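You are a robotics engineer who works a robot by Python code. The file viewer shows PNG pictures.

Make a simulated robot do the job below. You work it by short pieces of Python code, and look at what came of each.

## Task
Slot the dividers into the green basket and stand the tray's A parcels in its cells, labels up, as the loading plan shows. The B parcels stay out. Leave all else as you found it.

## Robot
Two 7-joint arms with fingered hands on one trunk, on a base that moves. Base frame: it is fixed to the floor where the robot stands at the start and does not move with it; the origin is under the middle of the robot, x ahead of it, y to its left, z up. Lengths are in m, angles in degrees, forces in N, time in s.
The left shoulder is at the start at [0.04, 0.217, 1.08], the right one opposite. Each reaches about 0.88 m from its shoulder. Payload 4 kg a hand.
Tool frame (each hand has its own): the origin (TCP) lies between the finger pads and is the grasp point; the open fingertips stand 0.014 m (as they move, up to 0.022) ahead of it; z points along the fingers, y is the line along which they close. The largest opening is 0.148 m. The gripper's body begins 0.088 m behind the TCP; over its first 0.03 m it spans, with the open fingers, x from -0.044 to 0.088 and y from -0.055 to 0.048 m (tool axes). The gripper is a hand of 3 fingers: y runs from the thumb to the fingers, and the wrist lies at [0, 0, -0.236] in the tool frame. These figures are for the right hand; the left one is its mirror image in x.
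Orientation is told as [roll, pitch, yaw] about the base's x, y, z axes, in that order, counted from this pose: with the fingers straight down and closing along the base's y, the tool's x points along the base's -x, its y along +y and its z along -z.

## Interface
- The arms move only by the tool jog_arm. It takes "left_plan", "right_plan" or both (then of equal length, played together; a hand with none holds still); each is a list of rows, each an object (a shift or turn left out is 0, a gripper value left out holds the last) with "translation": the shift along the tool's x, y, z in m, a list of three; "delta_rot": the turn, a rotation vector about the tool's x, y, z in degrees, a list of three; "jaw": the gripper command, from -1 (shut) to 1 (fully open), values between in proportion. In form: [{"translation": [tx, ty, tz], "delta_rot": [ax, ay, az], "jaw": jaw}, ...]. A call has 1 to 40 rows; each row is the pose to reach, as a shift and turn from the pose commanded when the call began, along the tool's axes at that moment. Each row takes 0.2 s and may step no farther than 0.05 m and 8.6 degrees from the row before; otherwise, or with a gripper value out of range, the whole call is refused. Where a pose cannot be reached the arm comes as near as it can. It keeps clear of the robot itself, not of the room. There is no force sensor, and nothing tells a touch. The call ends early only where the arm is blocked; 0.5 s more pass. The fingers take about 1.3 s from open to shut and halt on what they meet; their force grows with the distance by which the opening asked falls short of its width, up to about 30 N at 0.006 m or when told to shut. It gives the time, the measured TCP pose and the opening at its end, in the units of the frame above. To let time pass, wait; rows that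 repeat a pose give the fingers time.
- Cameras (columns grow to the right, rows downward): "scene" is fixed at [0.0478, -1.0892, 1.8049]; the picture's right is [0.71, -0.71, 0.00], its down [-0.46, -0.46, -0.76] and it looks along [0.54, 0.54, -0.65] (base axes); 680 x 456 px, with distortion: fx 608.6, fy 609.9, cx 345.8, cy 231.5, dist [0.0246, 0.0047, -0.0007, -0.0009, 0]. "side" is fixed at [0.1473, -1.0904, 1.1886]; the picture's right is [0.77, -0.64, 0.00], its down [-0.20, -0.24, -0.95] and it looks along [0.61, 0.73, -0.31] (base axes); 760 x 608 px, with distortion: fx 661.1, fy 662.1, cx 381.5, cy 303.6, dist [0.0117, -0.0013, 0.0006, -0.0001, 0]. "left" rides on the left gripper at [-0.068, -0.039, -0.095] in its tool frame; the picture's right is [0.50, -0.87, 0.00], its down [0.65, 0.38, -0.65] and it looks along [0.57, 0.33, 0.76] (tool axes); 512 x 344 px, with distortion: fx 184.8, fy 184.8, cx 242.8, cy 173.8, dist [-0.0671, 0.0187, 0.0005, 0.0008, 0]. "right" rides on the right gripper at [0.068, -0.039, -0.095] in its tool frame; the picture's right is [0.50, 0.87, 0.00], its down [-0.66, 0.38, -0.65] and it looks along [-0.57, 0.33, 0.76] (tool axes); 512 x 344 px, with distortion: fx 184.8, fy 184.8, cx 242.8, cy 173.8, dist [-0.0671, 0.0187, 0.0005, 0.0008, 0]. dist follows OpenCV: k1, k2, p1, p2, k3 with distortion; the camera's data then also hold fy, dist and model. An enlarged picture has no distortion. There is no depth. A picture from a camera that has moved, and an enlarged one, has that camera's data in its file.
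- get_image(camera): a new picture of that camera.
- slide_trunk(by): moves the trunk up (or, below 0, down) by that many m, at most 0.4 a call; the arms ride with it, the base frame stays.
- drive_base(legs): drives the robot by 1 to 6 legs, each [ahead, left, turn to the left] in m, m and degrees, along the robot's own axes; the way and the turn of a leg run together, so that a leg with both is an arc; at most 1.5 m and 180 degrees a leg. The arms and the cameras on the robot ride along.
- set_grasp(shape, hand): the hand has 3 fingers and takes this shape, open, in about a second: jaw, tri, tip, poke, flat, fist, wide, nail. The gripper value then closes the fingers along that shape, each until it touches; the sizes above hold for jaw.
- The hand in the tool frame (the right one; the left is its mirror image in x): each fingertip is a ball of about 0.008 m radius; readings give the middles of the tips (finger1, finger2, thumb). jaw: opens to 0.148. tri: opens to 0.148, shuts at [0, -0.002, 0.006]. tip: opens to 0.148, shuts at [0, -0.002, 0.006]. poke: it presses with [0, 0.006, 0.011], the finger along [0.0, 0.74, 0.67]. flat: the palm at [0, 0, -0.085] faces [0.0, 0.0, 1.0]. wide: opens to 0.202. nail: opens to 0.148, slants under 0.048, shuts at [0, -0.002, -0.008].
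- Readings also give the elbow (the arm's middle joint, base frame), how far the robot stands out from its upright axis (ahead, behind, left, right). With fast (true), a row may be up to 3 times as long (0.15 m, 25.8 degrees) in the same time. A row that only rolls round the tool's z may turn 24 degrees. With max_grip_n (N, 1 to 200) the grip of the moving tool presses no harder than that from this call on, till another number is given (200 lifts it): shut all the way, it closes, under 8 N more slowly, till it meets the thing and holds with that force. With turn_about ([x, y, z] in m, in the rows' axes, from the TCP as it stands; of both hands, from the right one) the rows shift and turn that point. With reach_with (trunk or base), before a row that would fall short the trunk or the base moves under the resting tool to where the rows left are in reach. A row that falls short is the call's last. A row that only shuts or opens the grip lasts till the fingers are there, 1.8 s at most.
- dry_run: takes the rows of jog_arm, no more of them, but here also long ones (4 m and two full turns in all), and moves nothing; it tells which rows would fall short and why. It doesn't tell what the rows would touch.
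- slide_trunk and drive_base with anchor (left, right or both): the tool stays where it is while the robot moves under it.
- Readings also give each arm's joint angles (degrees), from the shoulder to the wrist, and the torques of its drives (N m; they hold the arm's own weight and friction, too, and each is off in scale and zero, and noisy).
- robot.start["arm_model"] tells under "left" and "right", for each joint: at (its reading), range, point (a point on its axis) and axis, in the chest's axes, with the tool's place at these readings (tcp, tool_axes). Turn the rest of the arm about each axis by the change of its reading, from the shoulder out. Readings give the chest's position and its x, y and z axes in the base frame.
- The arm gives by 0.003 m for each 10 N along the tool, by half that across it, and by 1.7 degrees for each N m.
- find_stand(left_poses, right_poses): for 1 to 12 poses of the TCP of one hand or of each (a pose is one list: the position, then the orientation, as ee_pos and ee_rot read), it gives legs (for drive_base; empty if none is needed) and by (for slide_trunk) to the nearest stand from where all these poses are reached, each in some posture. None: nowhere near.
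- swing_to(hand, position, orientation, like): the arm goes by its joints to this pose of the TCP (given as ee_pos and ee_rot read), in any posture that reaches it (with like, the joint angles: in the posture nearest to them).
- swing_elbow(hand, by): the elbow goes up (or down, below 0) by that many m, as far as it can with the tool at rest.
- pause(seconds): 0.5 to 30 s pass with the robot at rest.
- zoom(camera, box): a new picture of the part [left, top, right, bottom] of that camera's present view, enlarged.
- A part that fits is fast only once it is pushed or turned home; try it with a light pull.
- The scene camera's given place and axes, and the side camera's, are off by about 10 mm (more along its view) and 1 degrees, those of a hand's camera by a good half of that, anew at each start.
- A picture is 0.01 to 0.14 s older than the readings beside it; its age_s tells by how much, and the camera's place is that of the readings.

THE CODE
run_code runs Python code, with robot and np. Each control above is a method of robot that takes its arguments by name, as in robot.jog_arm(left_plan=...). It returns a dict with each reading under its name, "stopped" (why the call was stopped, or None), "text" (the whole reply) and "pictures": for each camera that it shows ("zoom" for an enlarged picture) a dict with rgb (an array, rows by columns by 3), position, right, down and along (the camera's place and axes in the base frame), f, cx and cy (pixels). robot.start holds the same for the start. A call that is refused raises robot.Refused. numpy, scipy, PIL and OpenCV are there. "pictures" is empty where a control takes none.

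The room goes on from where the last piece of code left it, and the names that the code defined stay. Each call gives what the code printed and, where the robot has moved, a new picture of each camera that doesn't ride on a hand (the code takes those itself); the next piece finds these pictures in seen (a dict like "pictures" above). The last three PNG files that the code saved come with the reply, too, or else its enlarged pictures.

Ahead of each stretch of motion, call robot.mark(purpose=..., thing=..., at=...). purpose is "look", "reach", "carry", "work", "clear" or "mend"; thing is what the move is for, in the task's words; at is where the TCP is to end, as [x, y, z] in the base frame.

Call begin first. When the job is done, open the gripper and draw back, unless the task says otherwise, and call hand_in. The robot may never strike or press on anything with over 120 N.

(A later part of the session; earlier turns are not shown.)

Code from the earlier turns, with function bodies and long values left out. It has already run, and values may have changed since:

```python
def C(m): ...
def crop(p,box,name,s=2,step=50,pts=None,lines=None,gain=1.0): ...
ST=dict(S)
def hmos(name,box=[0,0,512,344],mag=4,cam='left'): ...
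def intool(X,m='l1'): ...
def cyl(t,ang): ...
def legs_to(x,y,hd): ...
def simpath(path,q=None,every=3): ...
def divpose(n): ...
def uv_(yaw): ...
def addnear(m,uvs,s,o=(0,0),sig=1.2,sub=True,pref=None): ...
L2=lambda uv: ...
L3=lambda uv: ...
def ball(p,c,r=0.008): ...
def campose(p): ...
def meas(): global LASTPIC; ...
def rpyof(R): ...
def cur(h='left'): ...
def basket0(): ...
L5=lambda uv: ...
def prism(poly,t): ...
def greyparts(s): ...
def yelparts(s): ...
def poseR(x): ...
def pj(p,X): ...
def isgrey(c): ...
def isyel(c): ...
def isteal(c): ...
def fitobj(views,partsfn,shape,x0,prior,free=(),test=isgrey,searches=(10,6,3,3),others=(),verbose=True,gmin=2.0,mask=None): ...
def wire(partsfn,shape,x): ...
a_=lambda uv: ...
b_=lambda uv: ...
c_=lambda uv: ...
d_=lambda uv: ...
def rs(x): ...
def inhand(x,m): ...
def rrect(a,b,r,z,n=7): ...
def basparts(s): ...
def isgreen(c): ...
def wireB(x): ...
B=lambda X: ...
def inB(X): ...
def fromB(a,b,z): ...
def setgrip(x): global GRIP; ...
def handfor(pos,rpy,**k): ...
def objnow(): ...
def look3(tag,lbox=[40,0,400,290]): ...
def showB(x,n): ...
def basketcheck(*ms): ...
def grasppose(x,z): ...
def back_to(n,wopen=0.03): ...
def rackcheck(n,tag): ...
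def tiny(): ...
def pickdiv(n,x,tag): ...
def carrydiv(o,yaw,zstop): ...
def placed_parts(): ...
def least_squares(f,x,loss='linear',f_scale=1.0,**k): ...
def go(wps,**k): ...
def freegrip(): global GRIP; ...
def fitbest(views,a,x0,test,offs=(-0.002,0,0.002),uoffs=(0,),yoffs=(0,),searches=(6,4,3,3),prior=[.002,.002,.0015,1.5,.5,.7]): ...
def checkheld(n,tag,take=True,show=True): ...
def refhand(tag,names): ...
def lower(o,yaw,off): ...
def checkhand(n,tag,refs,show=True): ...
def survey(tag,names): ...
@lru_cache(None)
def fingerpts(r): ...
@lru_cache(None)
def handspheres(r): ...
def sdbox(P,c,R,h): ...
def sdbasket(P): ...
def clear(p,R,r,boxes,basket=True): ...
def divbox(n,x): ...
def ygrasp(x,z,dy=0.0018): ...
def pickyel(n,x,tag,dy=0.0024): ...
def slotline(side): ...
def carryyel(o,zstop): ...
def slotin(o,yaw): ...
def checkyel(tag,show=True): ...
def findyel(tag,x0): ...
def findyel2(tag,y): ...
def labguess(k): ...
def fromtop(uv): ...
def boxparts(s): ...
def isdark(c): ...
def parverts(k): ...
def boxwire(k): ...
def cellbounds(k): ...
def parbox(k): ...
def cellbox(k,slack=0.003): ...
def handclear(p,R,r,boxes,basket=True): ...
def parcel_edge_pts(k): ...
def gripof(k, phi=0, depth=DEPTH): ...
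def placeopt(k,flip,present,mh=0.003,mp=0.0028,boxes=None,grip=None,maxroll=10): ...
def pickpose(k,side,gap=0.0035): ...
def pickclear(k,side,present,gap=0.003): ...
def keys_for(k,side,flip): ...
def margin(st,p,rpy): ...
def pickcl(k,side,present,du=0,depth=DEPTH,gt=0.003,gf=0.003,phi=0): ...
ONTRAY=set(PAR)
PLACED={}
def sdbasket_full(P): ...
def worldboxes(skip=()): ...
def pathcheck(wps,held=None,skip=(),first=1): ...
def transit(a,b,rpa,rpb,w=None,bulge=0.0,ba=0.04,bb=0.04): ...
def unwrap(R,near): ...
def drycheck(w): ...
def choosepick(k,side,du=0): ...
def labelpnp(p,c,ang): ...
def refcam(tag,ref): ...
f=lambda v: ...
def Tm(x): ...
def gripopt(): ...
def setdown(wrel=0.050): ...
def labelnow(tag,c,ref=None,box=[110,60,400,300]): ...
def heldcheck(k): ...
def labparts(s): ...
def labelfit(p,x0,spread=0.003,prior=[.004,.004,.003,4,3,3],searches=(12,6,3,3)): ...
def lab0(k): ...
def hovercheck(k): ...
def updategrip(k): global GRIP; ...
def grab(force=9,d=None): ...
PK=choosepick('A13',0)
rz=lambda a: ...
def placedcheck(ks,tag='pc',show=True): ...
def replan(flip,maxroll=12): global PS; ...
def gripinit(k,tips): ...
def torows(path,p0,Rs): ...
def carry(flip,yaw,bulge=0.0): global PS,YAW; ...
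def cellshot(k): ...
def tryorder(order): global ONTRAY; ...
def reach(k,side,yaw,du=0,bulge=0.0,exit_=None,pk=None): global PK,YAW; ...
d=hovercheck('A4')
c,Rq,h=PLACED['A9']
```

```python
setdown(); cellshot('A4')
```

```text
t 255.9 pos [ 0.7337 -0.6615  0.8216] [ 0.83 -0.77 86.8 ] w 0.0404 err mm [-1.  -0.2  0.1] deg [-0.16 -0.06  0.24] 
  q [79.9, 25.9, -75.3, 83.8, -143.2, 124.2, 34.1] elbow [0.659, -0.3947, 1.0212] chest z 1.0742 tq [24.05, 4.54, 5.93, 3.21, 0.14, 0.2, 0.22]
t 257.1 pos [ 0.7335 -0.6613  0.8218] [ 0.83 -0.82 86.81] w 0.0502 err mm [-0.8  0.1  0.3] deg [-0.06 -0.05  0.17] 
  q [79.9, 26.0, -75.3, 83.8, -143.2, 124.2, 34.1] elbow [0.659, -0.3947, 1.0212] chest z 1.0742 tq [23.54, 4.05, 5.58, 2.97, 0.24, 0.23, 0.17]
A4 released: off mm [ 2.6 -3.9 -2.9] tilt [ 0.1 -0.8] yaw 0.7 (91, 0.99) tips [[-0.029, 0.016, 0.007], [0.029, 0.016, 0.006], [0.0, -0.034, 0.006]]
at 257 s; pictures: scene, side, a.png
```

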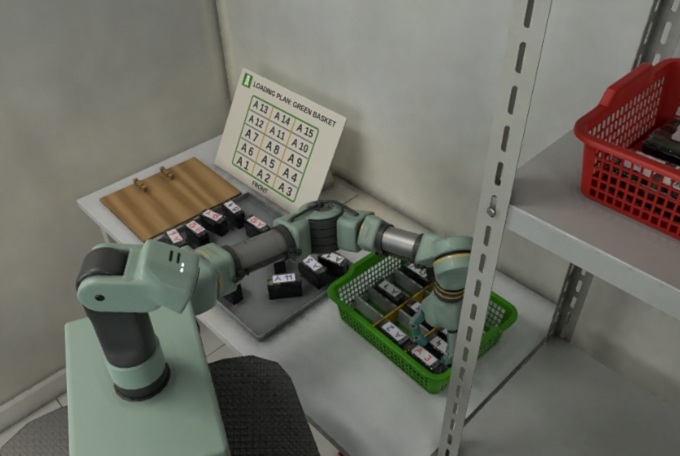

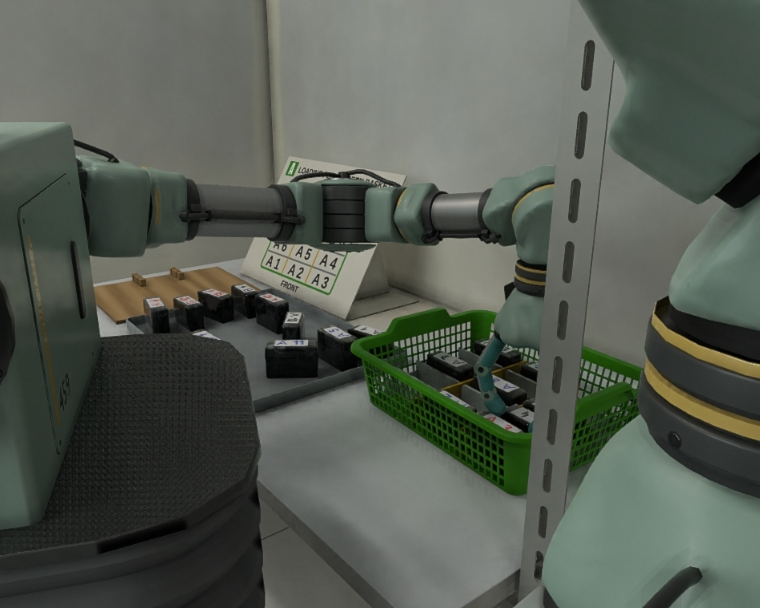

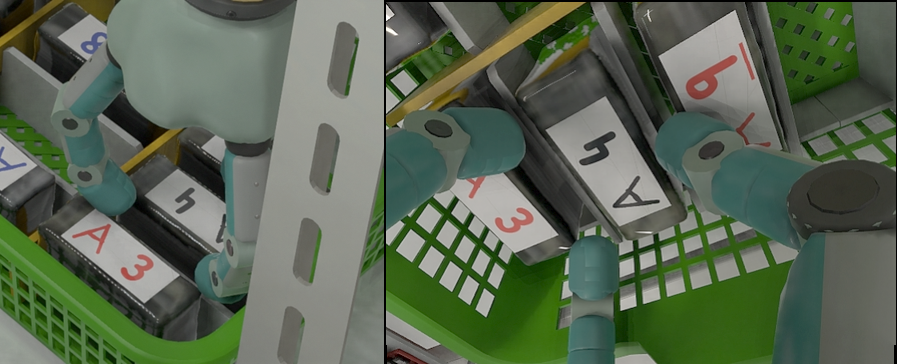

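```python
r=reach('A12',1,91); d=hovercheck('A12'); placedcheck(['A4'])
```

```text
A12 gaps 0.007 0.006 depth 0.0095 [('B4', 27.3), ('A10', 27.5)]
near: {} of 18
rows 18
t 261.9 pos [ 0.7182 -0.0816  0.8351] [ 0.06 -0.17 90.94] w 0.0593 err mm [-2.9  0.1 -0.9] deg [ 0.17  0.07 -0.02] 
  q [73.0, 96.5, -76.3, 86.6, -121.2, 105.1, -17.3] elbow [0.4365, -0.0417, 1.087] chest z 1.0759 tq [7.68, 9.01, 5.74, 1.91, 0.18, 0.37, 0.17]
label off mm [-0.4  0.4 -0.6] [-0.3 -0.4 -0.2] (89, 1.0)
A4 in cell: off mm [ 2.1 -3.9] tilt [0.5 0.2] yaw 0.9 (96, 0.98)
basket moved mm [0.1 0.2] deg -0.22
at 262 s; pictures: scene, side, a.png
```

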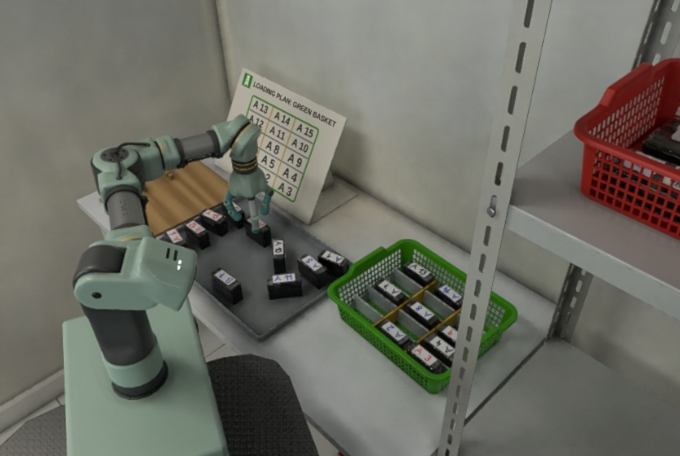

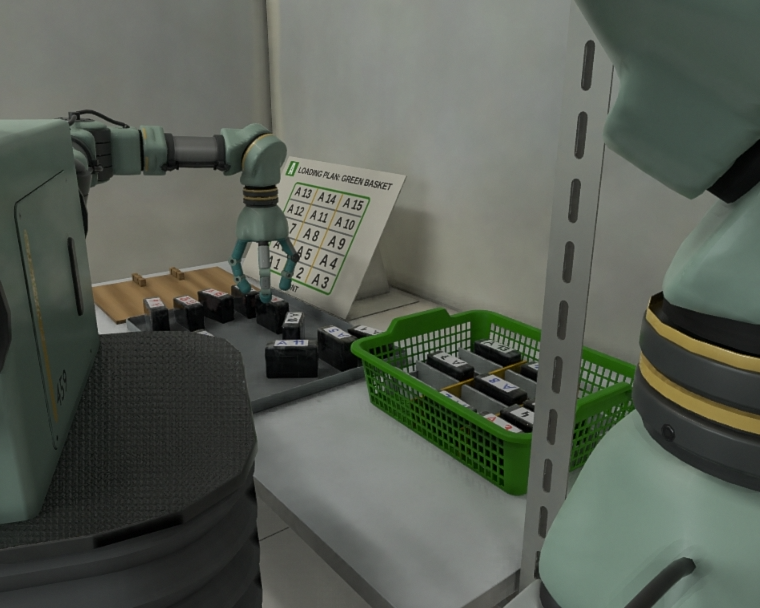

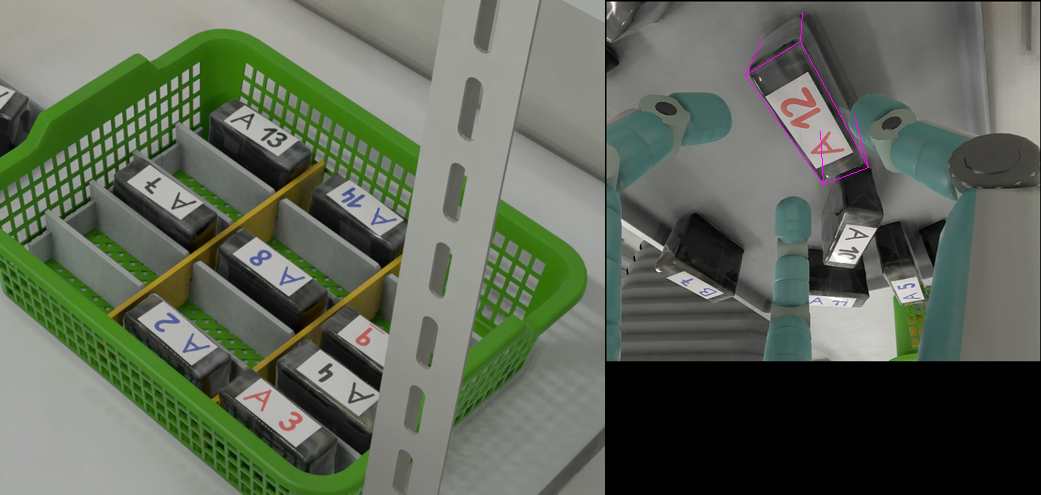

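```python
grab(9,d); carry(1,86)
```

```text
t 264.3 pos [ 0.7222 -0.0816  0.8066] [ 0.02 -0.2  90.95] w 0.0401 err mm [ 1.3 -0.1  0.7] deg [ 0.2   0.02 -0.01] 
  q [71.1, 95.5, -79.7, 85.5, -117.6, 98.0, -14.4] elbow [0.444, -0.0438, 1.0845] chest z 1.0759 tq [8.14, 9.56, 5.66, 1.4, 0.23, 0.15, 0.19]
tips [[-0.024, 0.014, 0.006], [0.02, 0.013, 0.006], [0.001, -0.031, 0.006]]
label moved [ 0.6  0.7 -0.3] [0.3 0.4 1.6] (153, 1.0)
grip [-0.0004 -0.0085  0.0567] roll 0.2
place dc [0.3 0.1] z,roll,pitch [11.4  1.9  1.5] low 9.9 hand [ 1.6  1.5 86.3]
near: {} of 17
t 269.0 pos [ 0.8307 -0.4774  0.8607] [ 1.73  1.86 86.44] w 0.0365 err mm [ 0.3 -1.3  1.3] deg [-0.33  0.11  0.15] 
  q [82.1, 46.3, -71.9, 76.0, -139.6, 124.7, 5.8] elbow [0.643, -0.2706, 1.0513] chest z 1.0796 tq [22.07, 5.59, 5.68, 2.75, 0.26, 0.28, 0.16]
in hand [-0.0011 -0.0066  0.0563] [ 3.4 -0.  -1.1] tips [[-0.017, 0.012, 0.004], [0.015, 0.012, 0.005], [0.001, -0.031, 0.006]] fit (156, 0.99)
place dc [ 0.2 -0.1] z,roll,pitch [12.   3.7  0.7] low 10.6 hand [ 0.3  0.7 87.4]
at 269 s; pictures: scene, side, a.png
```

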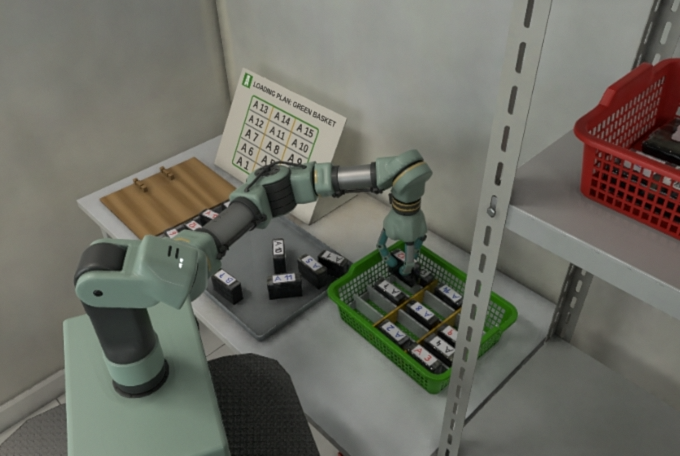

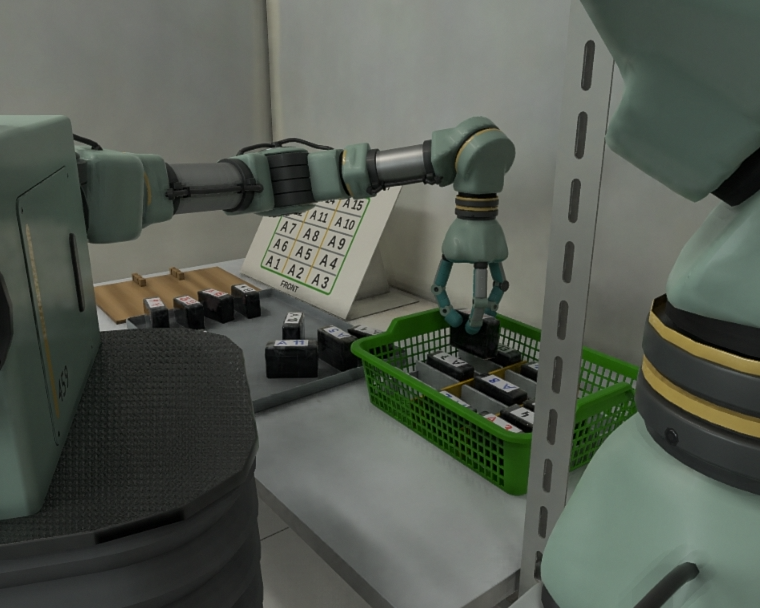

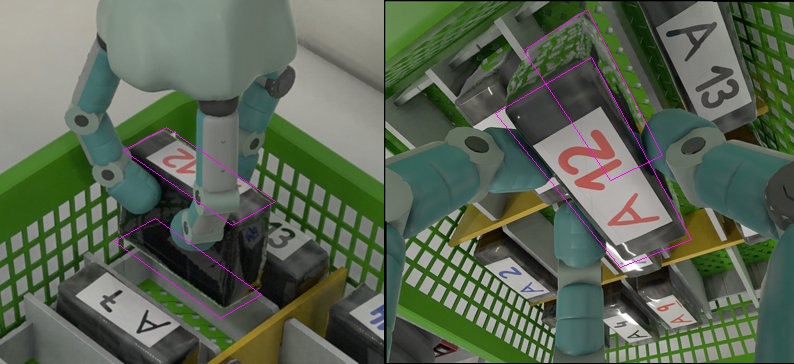

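```python
setdown(); cellshot('A12')
```

```text
t 270.5 pos [ 0.8323 -0.4769  0.8191] [ 0.35  0.42 87.37] w 0.0371 err mm [1.6 1.  0. ] deg [ 0.29  0.05 -0.01] 
  q [77.0, 46.1, -70.9, 77.3, -141.2, 119.6, 10.4] elbow [0.644, -0.2683, 1.0269] chest z 1.0796 tq [21.97, 5.75, 5.85, 3.09, 0.18, 0.06, 0.22]
t 272.1 pos [ 0.8326 -0.476   0.82  ] [ 0.18  0.53 87.33] w 0.0543 err mm [1.3 1.6 0.9] deg [ 0.09 -0.13 -0.04] 
  q [77.0, 46.1, -70.9, 77.3, -141.2, 119.6, 10.4] elbow [0.64, -0.2675, 1.0254] chest z 1.0797 tq [21.33, 6.29, 4.79, 2.91, 0.09, 0.18, 0.17]
A12 released: off mm [ 2.8 -2.3 -2.2] tilt [0.3 0.5] yaw -0.2 (91, 0.99) tips [[-0.028, 0.017, 0.005], [0.028, 0.016, 0.006], [-0.001, -0.038, 0.007]]
at 272 s; pictures: scene, side, a.png
```

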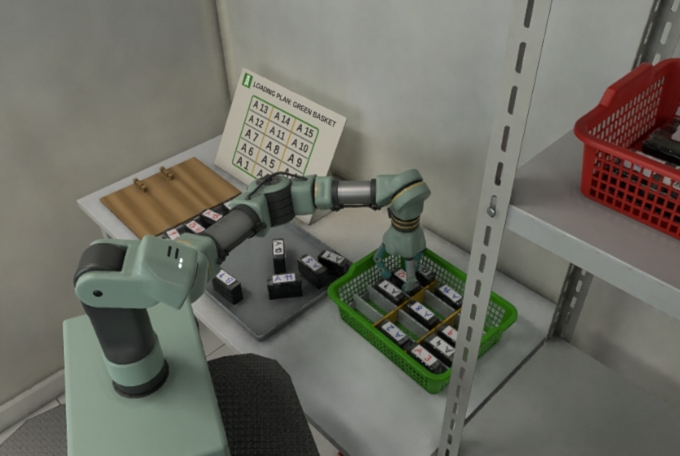

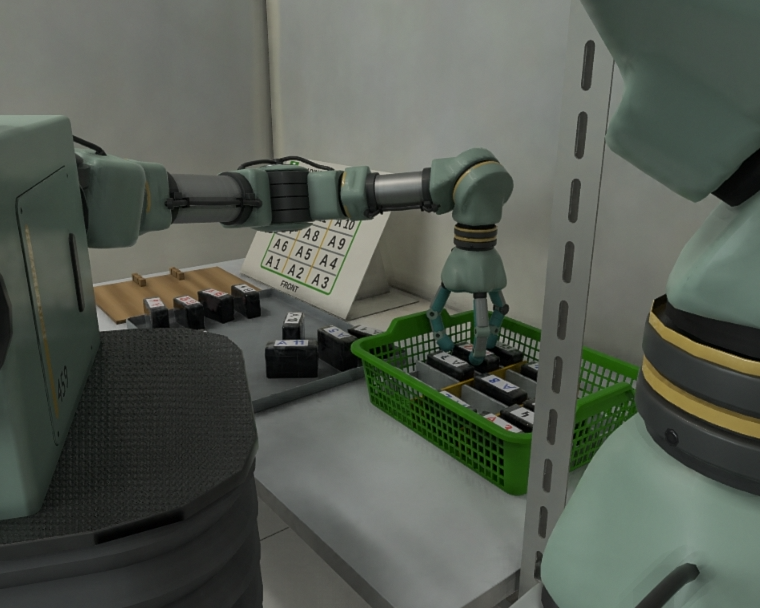

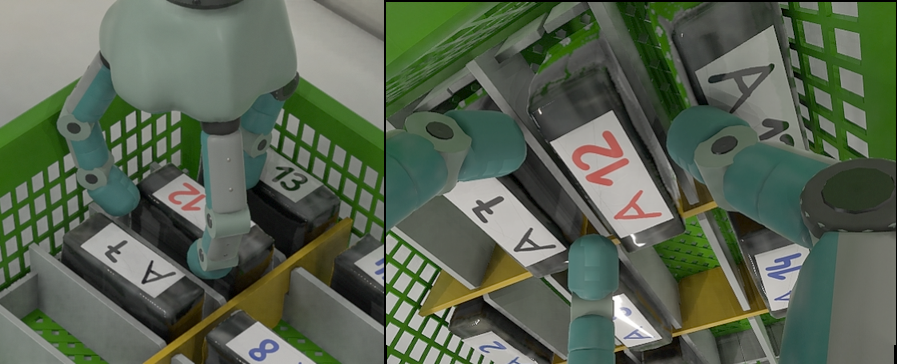

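```python
r=reach('A11',1,142); d=hovercheck('A11'); placedcheck(['A12'])
```

```text
A11 gaps 0.007 0.006 depth 0.0095 [('A10', 16.6), ('A5', 32.1)]
near: {} of 13
rows 13
t 275.2 pos [ 0.6411 -0.2842  0.8282] [ -0.08   0.06 142.17] w 0.0603 err mm [-1.5  1.3 -2.8] deg [ 0.03 -0.1  -0.17] 
  q [53.2, 90.1, -55.4, 125.9, -125.4, 106.9, 78.7] elbow [0.4742, -0.0551, 1.0773] chest z 1.0757 tq [9.0, 12.25, 5.23, 1.64, 0.15, 0.25, 0.15]
label off mm [ 0.6  0.2 -0.5] [-0.4 -0.4  0.5] (88, 1.0)
A12 in cell: off mm [ 2.9 -3.4] tilt [0.4 0.6] yaw 0.1 (82, 1.0)
basket moved mm [0.1 0.2] deg -0.23
at 275 s; pictures: scene, side, a.png
```

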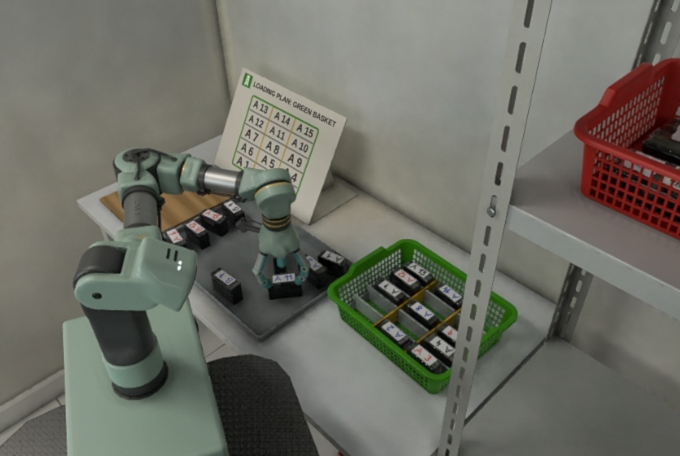

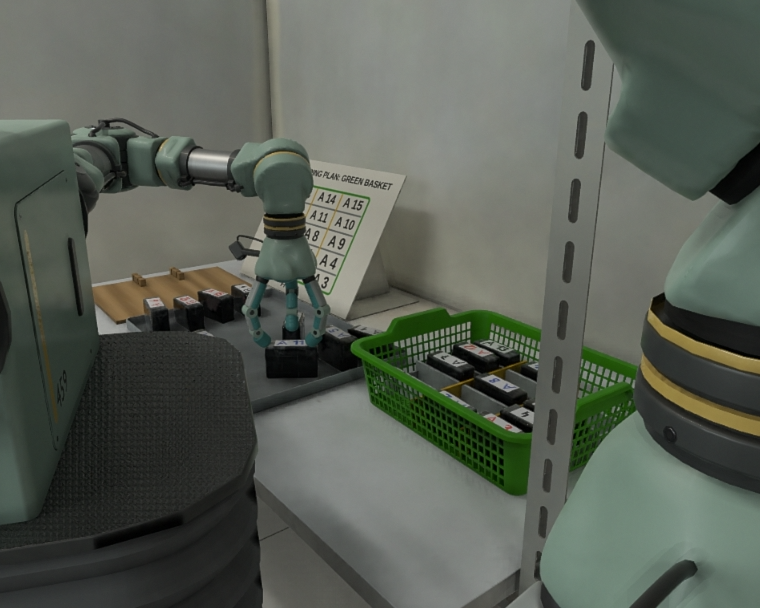

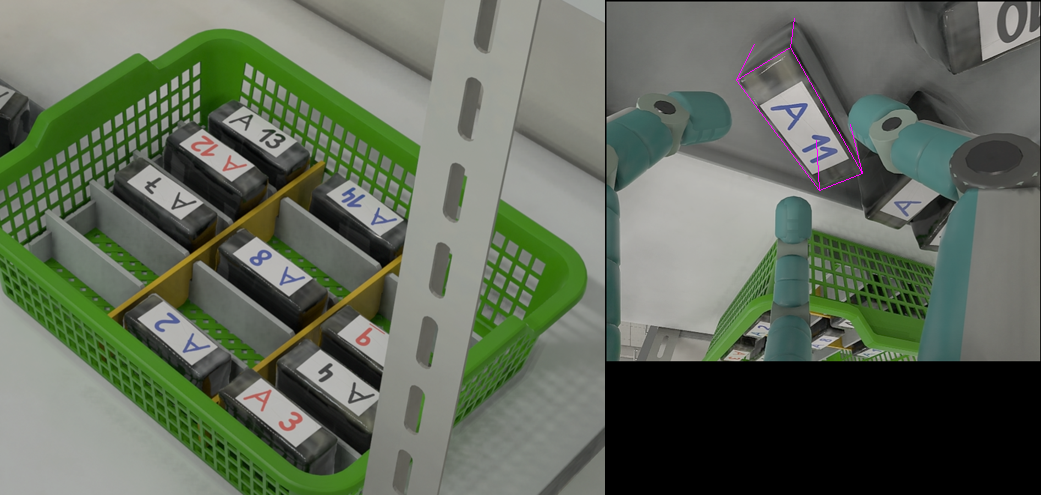

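```python
grab(9,d); carry(1,86)
```

```text
t 278.3 pos [ 0.6438 -0.2854  0.8013] [ -0.1    0.05 142.14] w 0.0409 err mm [ 0.8 -0.   0.3] deg [ 0.05 -0.1  -0.2 ] 
  q [50.3, 89.1, -57.6, 125.0, -126.4, 101.6, 81.3] elbow [0.4792, -0.0589, 1.0702] chest z 1.0757 tq [10.37, 12.07, 5.22, 2.0, 0.2, 0.34, 0.12]
tips [[-0.019, 0.013, 0.005], [0.019, 0.013, 0.005], [0.0, -0.031, 0.006]]
label moved [ 2.2  1.1 -0.3] [ 0.6 -0.2  0.4] (127, 0.98)
grip [-0.0009 -0.0086  0.0511] roll 0.7
place dc [0.8 0.1] z,roll,pitch [16.9  3.8 -0.1] low 15.8 hand [ 3.1 -0.1 86.3]
near: {} of 16
t 282.7 pos [ 0.8268 -0.5743  0.8552] [ 3.18  0.07 86.63] w 0.041 err mm [ 1.  -2.3  1.7] deg [-0.16  0.07  0.35] 
  q [86.6, 32.5, -79.3, 65.7, -135.9, 122.0, 12.2] elbow [0.6622, -0.3564, 1.0608] chest z 1.078 tq [25.66, 4.77, 5.04, 2.16, 0.33, 0.33, 0.13]
in hand [-0.0004 -0.0067  0.0512] [ 3.2  0.6 -0.8] tips [[-0.016, 0.012, 0.004], [0.017, 0.014, 0.003], [0.0, -0.031, 0.006]] fit (155, 0.99)
place dc [-0.4 -0.1] z,roll,pitch [16.9  5.9  0. ] low 15.4 hand [ 2.6 -0.6 87. ]
at 283 s; pictures: scene, side, a.png
```

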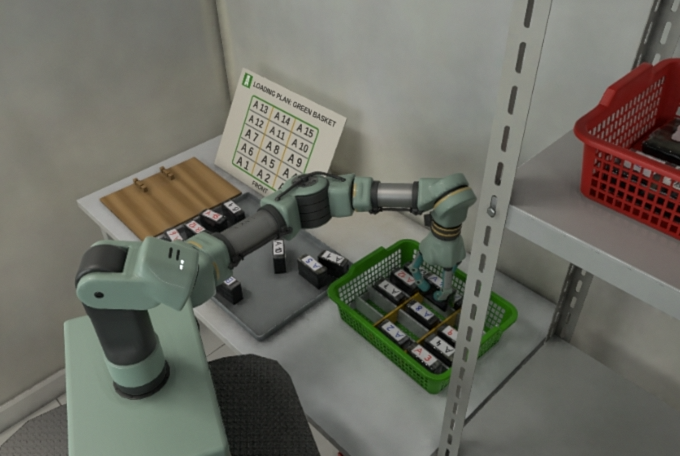

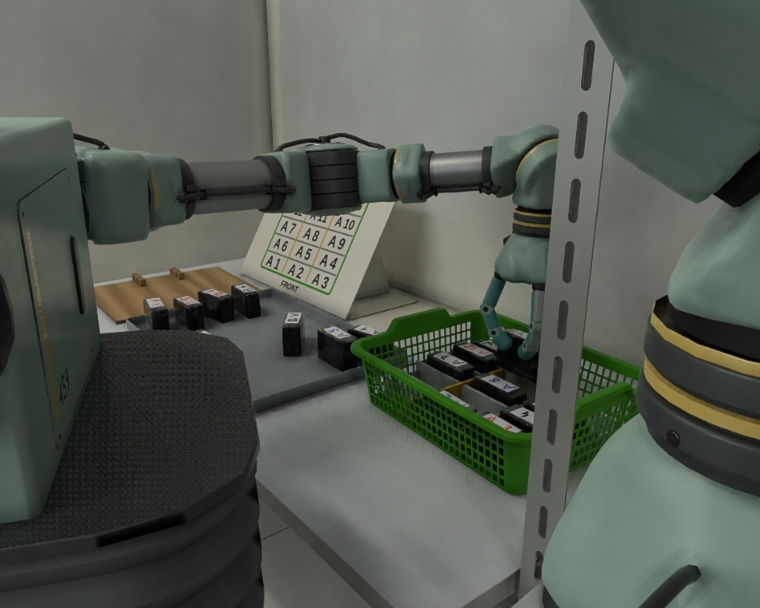

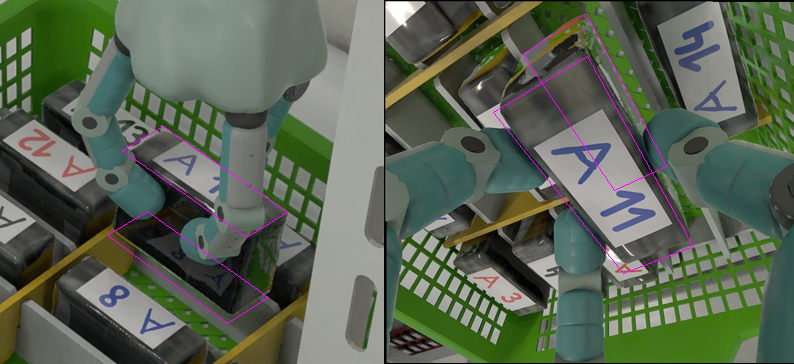

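```python
setdown(); cellshot('A11')
for du in (-0.008,-0.006,-0.004,-0.002,0,0.004):
    for gt,gf in ((0.0025,0.0025),(0.003,0.0015),(0.002,0.002)):
        print(du,gt,gf,pickcl('A15',1,{'B4','B12','A6'},du,0.0078,gt,gf)[3], pickcl('A15',0,{'B4','B12','A6'},du,0.0078,gt,gf)[3])
```

```text
t 284.0 pos [ 0.826  -0.5703  0.8183] [ 2.74 -0.78 87.13] w 0.0414 err mm [ 0.   1.9 -0.8] deg [0.18 0.08 0.1 ] 
  q [82.6, 32.7, -78.9, 66.6, -136.8, 118.2, 15.1] elbow [0.6611, -0.3561, 1.0419] chest z 1.078 tq [24.23, 4.82, 5.56, 2.89, 0.25, 0.18, 0.19]
t 284.9 pos [ 0.8263 -0.5716  0.8187] [ 2.69 -0.66 87.06] w 0.0492 err mm [ 0.3  0.1 -0.2] deg [ 0.01  0.02 -0.01] 
  q [82.6, 32.7, -78.8, 66.7, -136.8, 118.3, 15.1] elbow [0.6619, -0.3545, 1.0464] chest z 1.078 tq [24.51, 4.62, 5.17, 2.44, 0.22, 0.22, 0.16]
A11 released: off mm [-1.6 -3.8 -1.4] tilt [-1.4 -0.7] yaw 0.3 (62, 1.0) tips [[-0.022, 0.014, 0.004], [0.021, 0.015, 0.004], [0.0, -0.036, 0.005]]
-0.008 0.0025 0.0025 {'B4': -0.0, 'A6': 50.7, 'B12': 0.4} {'B4': -0.2, 'A6': 50.0, 'B12': -0.5}
-0.008 0.003 0.0015 {'B4': -0.4, 'A6': 51.7, 'B12': 1.4} {'B4': 0.7, 'A6': 49.5, 'B12': -0.9}
-0.008 0.002 0.002 {'B4': 0.1, 'A6': 51.2, 'B12': 0.9} {'B4': 0.4, 'A6': 50.1, 'B12': -0.2}
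-0.006 0.0025 0.0025 {'B4': 0.3, 'A6': 50.5, 'B12': 0.1} {'B4': -0.7, 'A6': 50.7, 'B12': -0.2}
-0.006 0.003 0.0015 {'B4': -0.0, 'A6': 51.4, 'B12': 1.0} {'B4': 0.3, 'A6': 50.1, 'B12': -0.6}
-0.006 0.002 0.002 {'B4': 0.5, 'A6': 50.9, 'B12': 0.6} {'B4': -0.1, 'A6': 50.7, 'B12': 0.2}
-0.004 0.0025 0.0025 {'B4': 0.6, 'A6': 50.3, 'B12': -0.3} {'B4': -1.1, 'A6': 51.3, 'B12': 0.2}
-0.004 0.003 0.0015 {'B4': 0.3, 'A6': 51.2, 'B12': 0.7} {'B4': -0.2, 'A6': 50.7, 'B12': -0.3}
-0.004 0.002 0.002 {'B4': 0.8, 'A6': 50.7, 'B12': 0.2} {'B4': -0.6, 'A6': 51.4, 'B12': 0.4}
-0.002 0.0025 0.0025 {'B4': 1.0, 'A6': 50.1, 'B12': -0.6} {'B4': -1.6, 'A6': 51.9, 'B12': 0.4}
-0.002 0.003 0.0015 {'B4': 0.6, 'A6': 51.1, 'B12': 0.3} {'B4': -0.7, 'A6': 51.4, 'B12': 0.1}
-0.002 0.002 0.002 {'B4': 1.2, 'A6': 50.5, 'B12': -0.1} {'B4': -1.1, 'A6': 52.0, 'B12': 0.6}
0 0.0025 0.0025 {'B4': 1.4, 'A6': 50.1, 'B12': -0.9} {'B4': -2.1, 'A6': 52.6, 'B12': 0.6}
0 0.003 0.0015 {'B4': 1.0, 'A6': 51.0, 'B12': -0.0} {'B4': -1.2, 'A6': 52.0, 'B12': 0.3}
0 0.002 0.002 {'B4': 1.6, 'A6': 50.5, 'B12': -0.5} {'B4': -1.6, 'A6': 52.6, 'B12': 0.8}
0.004 0.0025 0.0025 {'B4': 2.2, 'A6': 50.0, 'B12': -0.9} {'B4': -3.0, 'A6': 53.8, 'B12': 1.1}
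0.004 0.003 0.0015 {'B4': 1.8, 'A6': 51.0, 'B12': -0.2} {'B4': -2.1, 'A6': 53.3, 'B12': 0.8}
0.004 0.002 0.002 {'B4': 2.4, 'A6': 50.5, 'B12': -0.7} {'B4': -2.5, 'A6': 53.9, 'B12': 1.3}
at 285 s; pictures: scene, side, a.png
```

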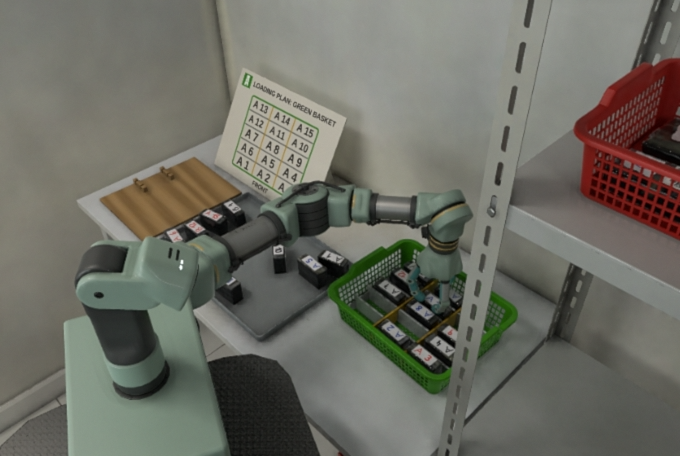

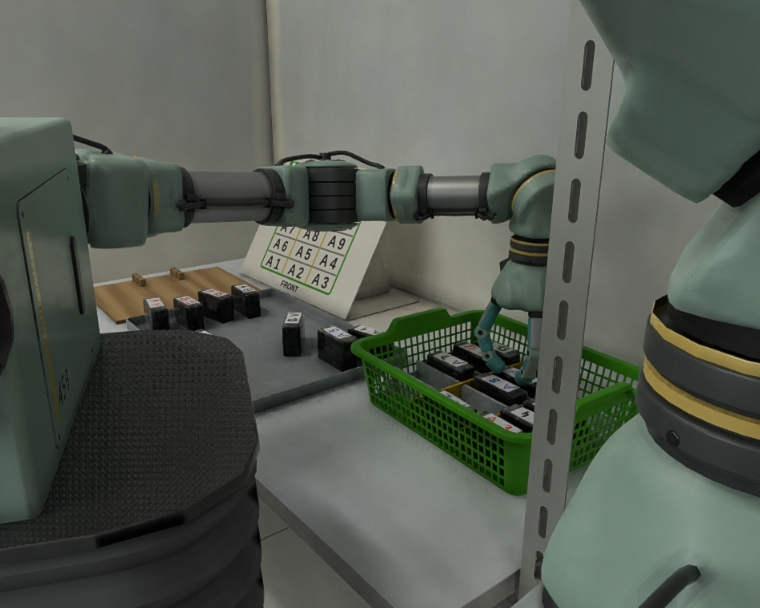

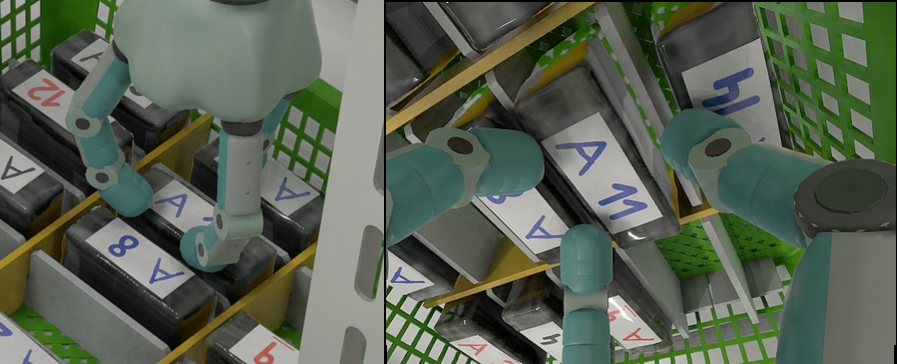

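```python
p,R,ro,cl=pickcl('A15',1,{'B4','B12','A6'},-0.003,0.0078,0.0027,0.002); print(cl)
pk=dict(k='A15',side=1,du=-0.003,depth=0.0078,p=p,R=R,w=2*(ro-0.008))
r=reach('A15',1,101,pk=pk); d=hovercheck('A15'); placedcheck(['A11','A8'])
pp=C('hA15')
for j in ('B4','B12'):
    try:
        x,inf=labelfit(pp,lab0(j),prior=[.004,.004,.0007,1,1,2]); print(j,((x-lab0(j))[:3]*1e3).round(1),(x-lab0(j))[3:].round(1),inf)
    except Exception as e: print(j,e)
print(np.round(ST['left_fingertips'],4))
```

```text
{'B4': 0.6, 'A6': 50.7, 'B12': 0.0}
near: {} of 20
rows 20
t 289.7 pos [0.6702 0.0291 0.831 ] [  0.04   0.12 101.22] w 0.0499 err mm [3.3 1.5 1.3] deg [-0.13  0.02 -0.17] 
  q [83.3, 104.1, -87.3, 74.7, -120.4, 104.8, -26.6] elbow [0.3924, -0.0235, 1.0855] chest z 1.0734 tq [4.53, 6.06, 5.56, 1.82, 0.25, 0.3, 0.13]
label off mm [-0.4 -1.9  0.2] [0.1 0.2 0.3] (87, 1.0)
A11 in cell: off mm [-1.9 -4.6] tilt [-0.1  0.2] yaw 0.4 (89, 1.0)
A8 in cell: off mm [ 3.  -2.1] tilt [-0.1  0.4] yaw -0.2 (89, 1.0)
basket moved mm [0.3 0.2] deg -0.22
B4 [ 0.1 -2.3 -0.1] [ 0.1  0.1 -0.1] (54, 1.0)
B12 [-1.  -2.2  0.1] [0.2 0.  0.2] (45, 1.0)
[[-0.028   0.0168  0.0057]
 [ 0.0277  0.0158  0.0051]
 [-0.0003 -0.033   0.0063]]
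at 290 s; pictures: scene, side, a.png
```

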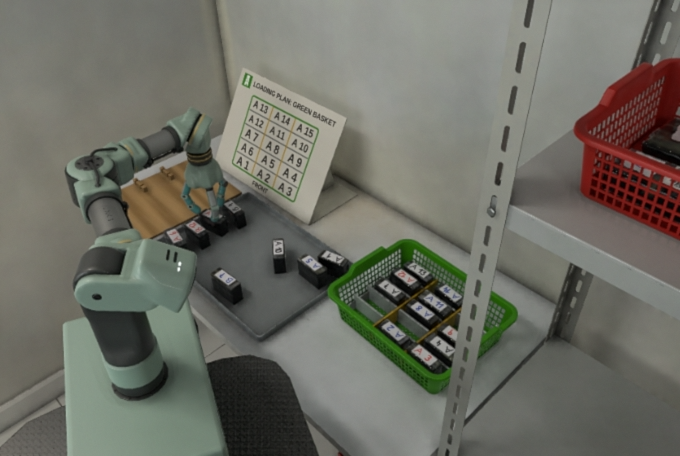

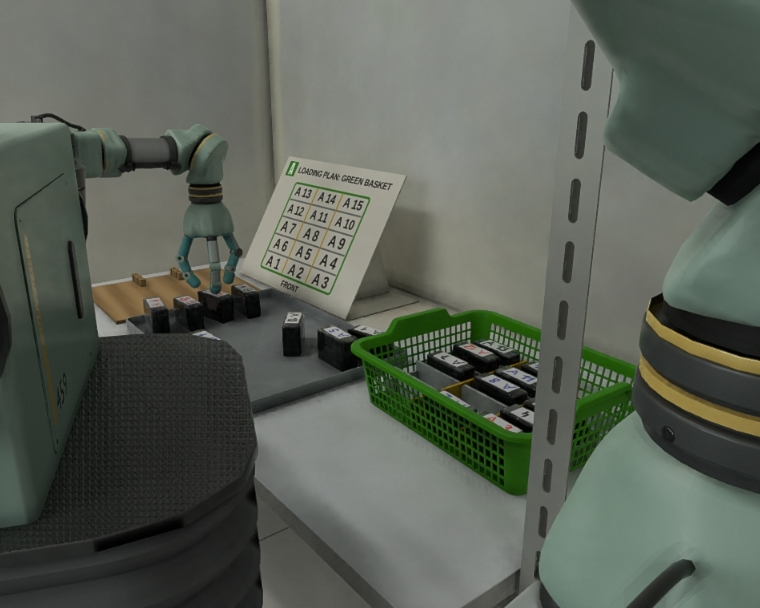

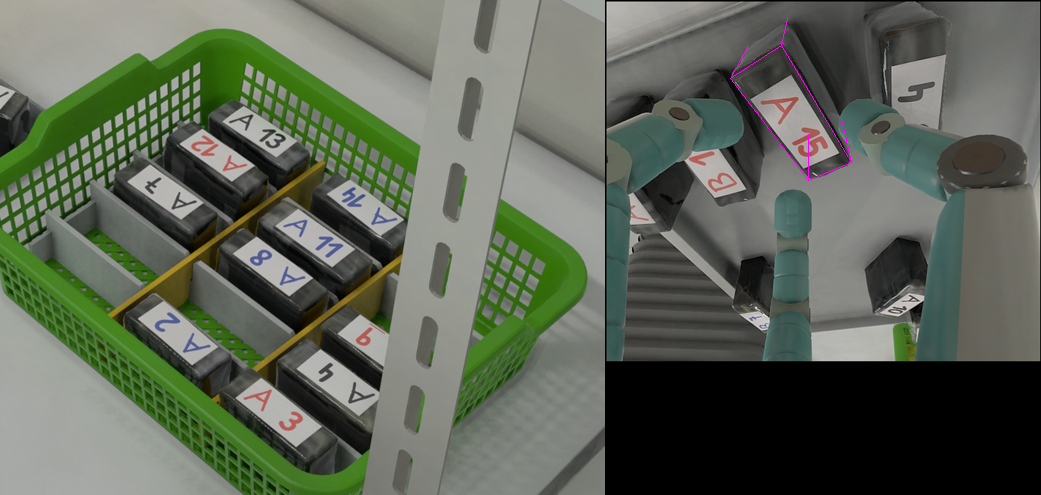

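```python
def grabslow(force=9,d=None,f=0.8):
    k=PK['k']; g=PK['p'].copy()
    if d is not None: g[:2]+=f*d[:2]
    go([dict(p=g+[0,0,0.023],R=PK['R'],v=0.006,b=0.003),dict(p=g,R=PK['R'],v=0.007)],grip=0.0,kw=dict(max_grip_n=force),blend=0.3)
    w=ST['left_gripper_width']; tips=np.array(ST['left_fingertips']); print('tips',tips.round(3).tolist()); tiny()
    assert 0.028<w<0.05, w
    hmos('g'+k,[130,70,350,260],3); PK['wgrip']=w; ONTRAY.discard(k); gripinit(k,tips)
grabslow(9,d)
hmos('gg',[110,60,440,300],2); pp=C('gg')
for j in ('B4','B12'):
    try:
        x,inf=labelfit(pp,lab0(j),prior=[.004,.004,.0007,1,1,2]); print(j,((x-lab0(j))[:3]*1e3).round(1),(x-lab0(j))[3:].round(1),inf)
    except Exception as e: print(j,e)
crop(pp,[0,0,pp['rgb'].shape[1],pp['rgb'].shape[0]],'a.png',1.0,step=0,gain=1.5)
```

```text
t 292.9 pos [0.6661 0.0232 0.799 ] [  0.01   0.03 101.13] w 0.0406 err mm [-0.4 -3.  -0.7] deg [-0.03  0.   -0.26] 
  q [84.3, 104.3, -93.9, 76.5, -115.9, 97.2, -22.0] elbow [0.3899, -0.0213, 1.0805] chest z 1.0733 tq [4.31, 6.29, 5.44, 1.21, 0.28, 0.24, 0.14]
tips [[-0.019, 0.012, 0.004], [0.019, 0.013, 0.003], [0.0, -0.03, 0.006]]
label moved [ 1.7 -3.3  0.6] [ 3.1 -0.3  0.1] (161, 0.99)
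grip [-0.0038 -0.0067  0.0483] roll 3.1
B4 [ 0.3 -1.6 -0.3] [ 0.5  0.2 -0.5] (59, 1.0)
B12 [-1.6 -1.   0.2] [ 0.2 -0.3  2. ] (55, 1.0)
at 293 s; pictures: scene, side, a.png
```

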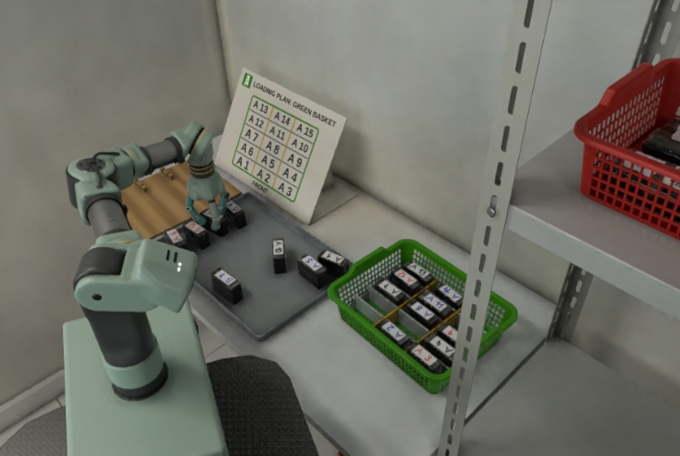

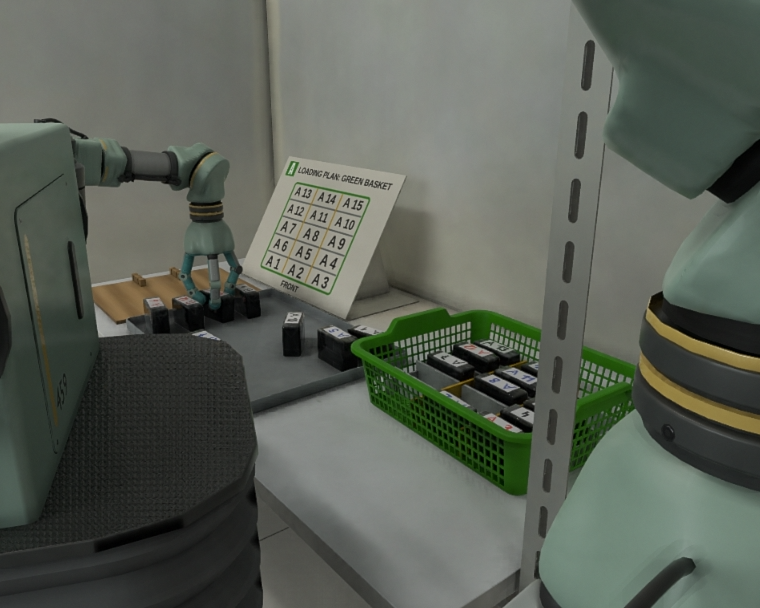

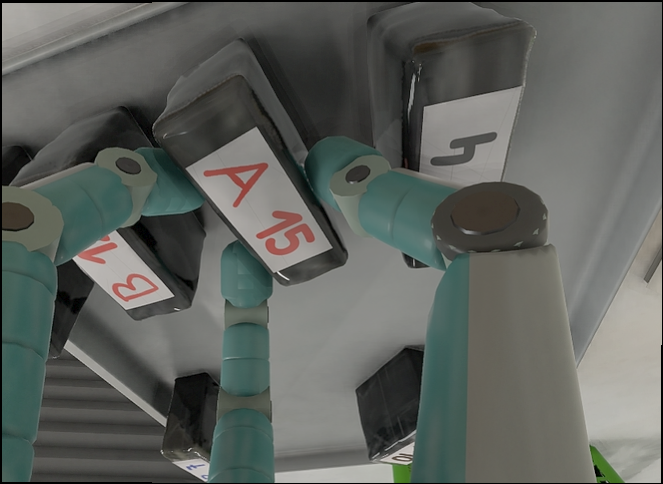

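```python
carry(0,-94)
```

```text
place dc [1.  0.3] z,roll,pitch [20.7 12.  -0.2] low 17.7 hand [  8.9  -0.2 -93.7]
near: {} of 33
t 300.8 pos [ 0.8689 -0.6638  0.8519] [  9.16  -0.09 -93.48] w 0.04 err mm [ 1.  -0.4 -0.8] deg [ 0.13 -0.27  0.24] 
  q [90.6, 19.8, -87.5, 53.8, -131.9, 105.2, -158.1] elbow [0.6556, -0.438, 1.0778] chest z 1.0712 tq [26.3, 3.95, 4.51, 2.16, 0.14, 0.21, 0.2]
in hand [-0.0043 -0.0057  0.0478] [ 3.9 -0.2 -0.1] tips [[-0.016, 0.014, 0.003], [0.015, 0.013, 0.003], [0.0, -0.03, 0.006]] fit (161, 0.97)
place dc [0.2 0.8] z,roll,pitch [25.1 11.5 -6.2] low 18.5 hand [  7.6  -6.  -93.6]
at 301 s; pictures: scene, side, a.png
```

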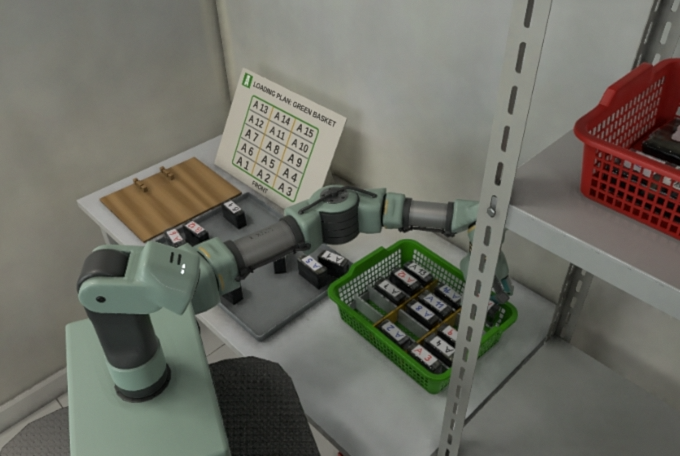

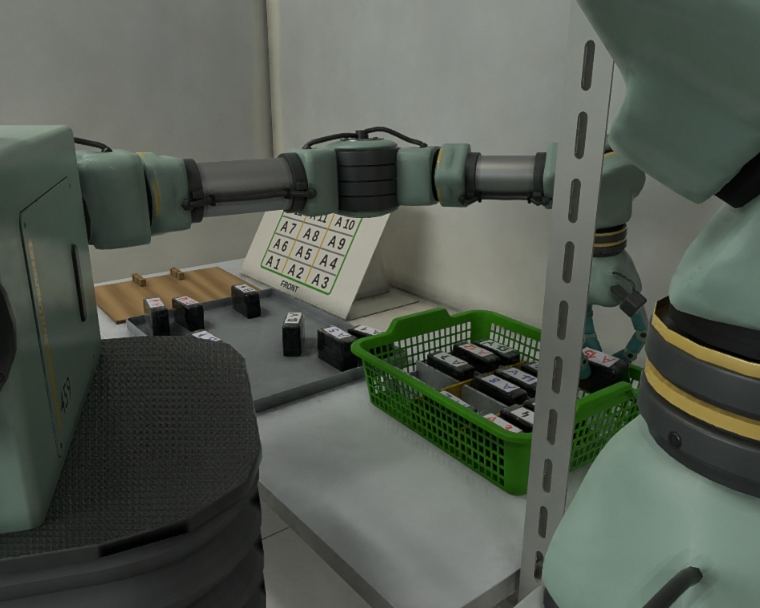

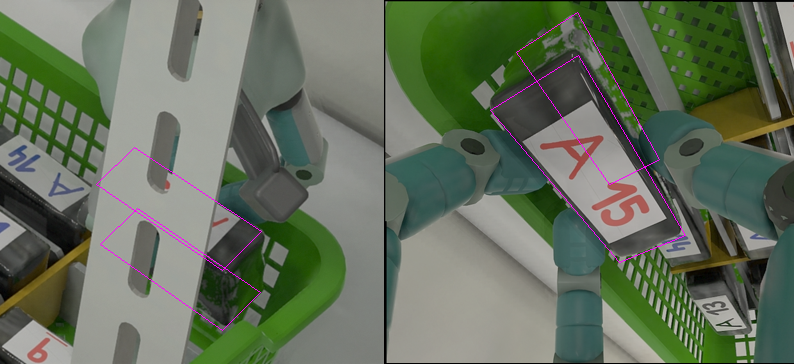

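```python
for mh,mp,mr in ((0.002,0.0022,12),(0.0018,0.002,12),(0.0015,0.002,12),(0.0015,0.002,10),(0.001,0.0015,12),(0.002,0.0022,14)):
    s=placeopt('A15',0,list(PLACED),mh=mh,mp=mp,boxes=PLACED,grip=gripopt(),maxroll=mr)
    print(mh,mp,mr,None if s is None else (np.round(s['dc'],1),s['v'][2:].round(1),round(s['low']*1e3,1),rpyof(s['R']).round(1),s['p'].round(4)))
```

```text
0.002 0.0022 12 (array([0.2, 0.8]), array([25.1, 11.5, -6.2]), np.float64(18.5), array([  7.6,  -6. , -93.6]), array([ 0.8677, -0.6577,  0.8232]))
0.0018 0.002 12 (array([1.1, 0.2]), array([20.5, 12. , -1. ]), np.float64(17.0), array([  8.1,  -0.8, -93.6]), array([ 0.8678, -0.6626,  0.8193]))
0.0015 0.002 12 (array([1.1, 0.3]), array([18.7, 12. , -1. ]), np.float64(15.2), array([  8.1,  -0.8, -93.6]), array([ 0.8679, -0.6625,  0.8174]))
0.0015 0.002 10 (array([-0.5,  0.2]), array([22.9, 10. , -1. ]), np.float64(19.9), array([  6.1,  -0.8, -93.6]), array([ 0.868 , -0.6626,  0.8217]))
0.001 0.0015 12 (array([0.2, 1.5]), array([17.8, 11.1, -2.7]), np.float64(13.4), array([  7.2,  -2.5, -93.6]), array([ 0.8679, -0.6599,  0.8164]))
0.002 0.0022 14 (array([2.7, 0.6]), array([17.9, 14. , -1.1]), np.float64(13.9), array([ 10.1,  -0.9, -93.6]), array([ 0.8678, -0.6621,  0.8166]))
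at 301 s; pictures: none, as the robot has not moved
```

```python
PS=placeopt('A15',0,list(PLACED),mh=0.0018,mp=0.002,boxes=PLACED,grip=gripopt(),maxroll=12)
setdown(); cellshot('A15')
```

```text
t 302.0 pos [ 0.8663 -0.6624  0.8184] [  7.95  -0.53 -93.6 ] w 0.04 err mm [-1.5  0.2 -0.8] deg [ 0.32  0.12 -0.02] 
  q [87.3, 20.1, -87.1, 53.5, -131.3, 102.2, -157.0] elbow [0.658, -0.4355, 1.0566] chest z 1.0712 tq [25.8, 3.96, 4.59, 2.47, 0.37, 0.3, 0.23]
t 303.3 pos [ 0.8664 -0.6625  0.8178] [  7.73  -0.62 -93.51] w 0.0485 err mm [-0.9  0.  -1.2] deg [0.14 0.31 0.07] 
  q [87.2, 20.0, -87.0, 53.1, -131.2, 102.2, -157.2] elbow [0.6573, -0.4376, 1.058] chest z 1.0712 tq [25.76, 3.7, 4.52, 2.53, 0.2, 0.16, 0.14]
A15 released: off mm [ 1.6  5.1 -1.4] tilt [0.9 0.5] yaw -0.3 (74, 1.0) tips [[-0.027, 0.016, 0.005], [0.027, 0.016, 0.006], [0.001, -0.033, 0.006]]
at 303 s; pictures: scene, side, a.png
```

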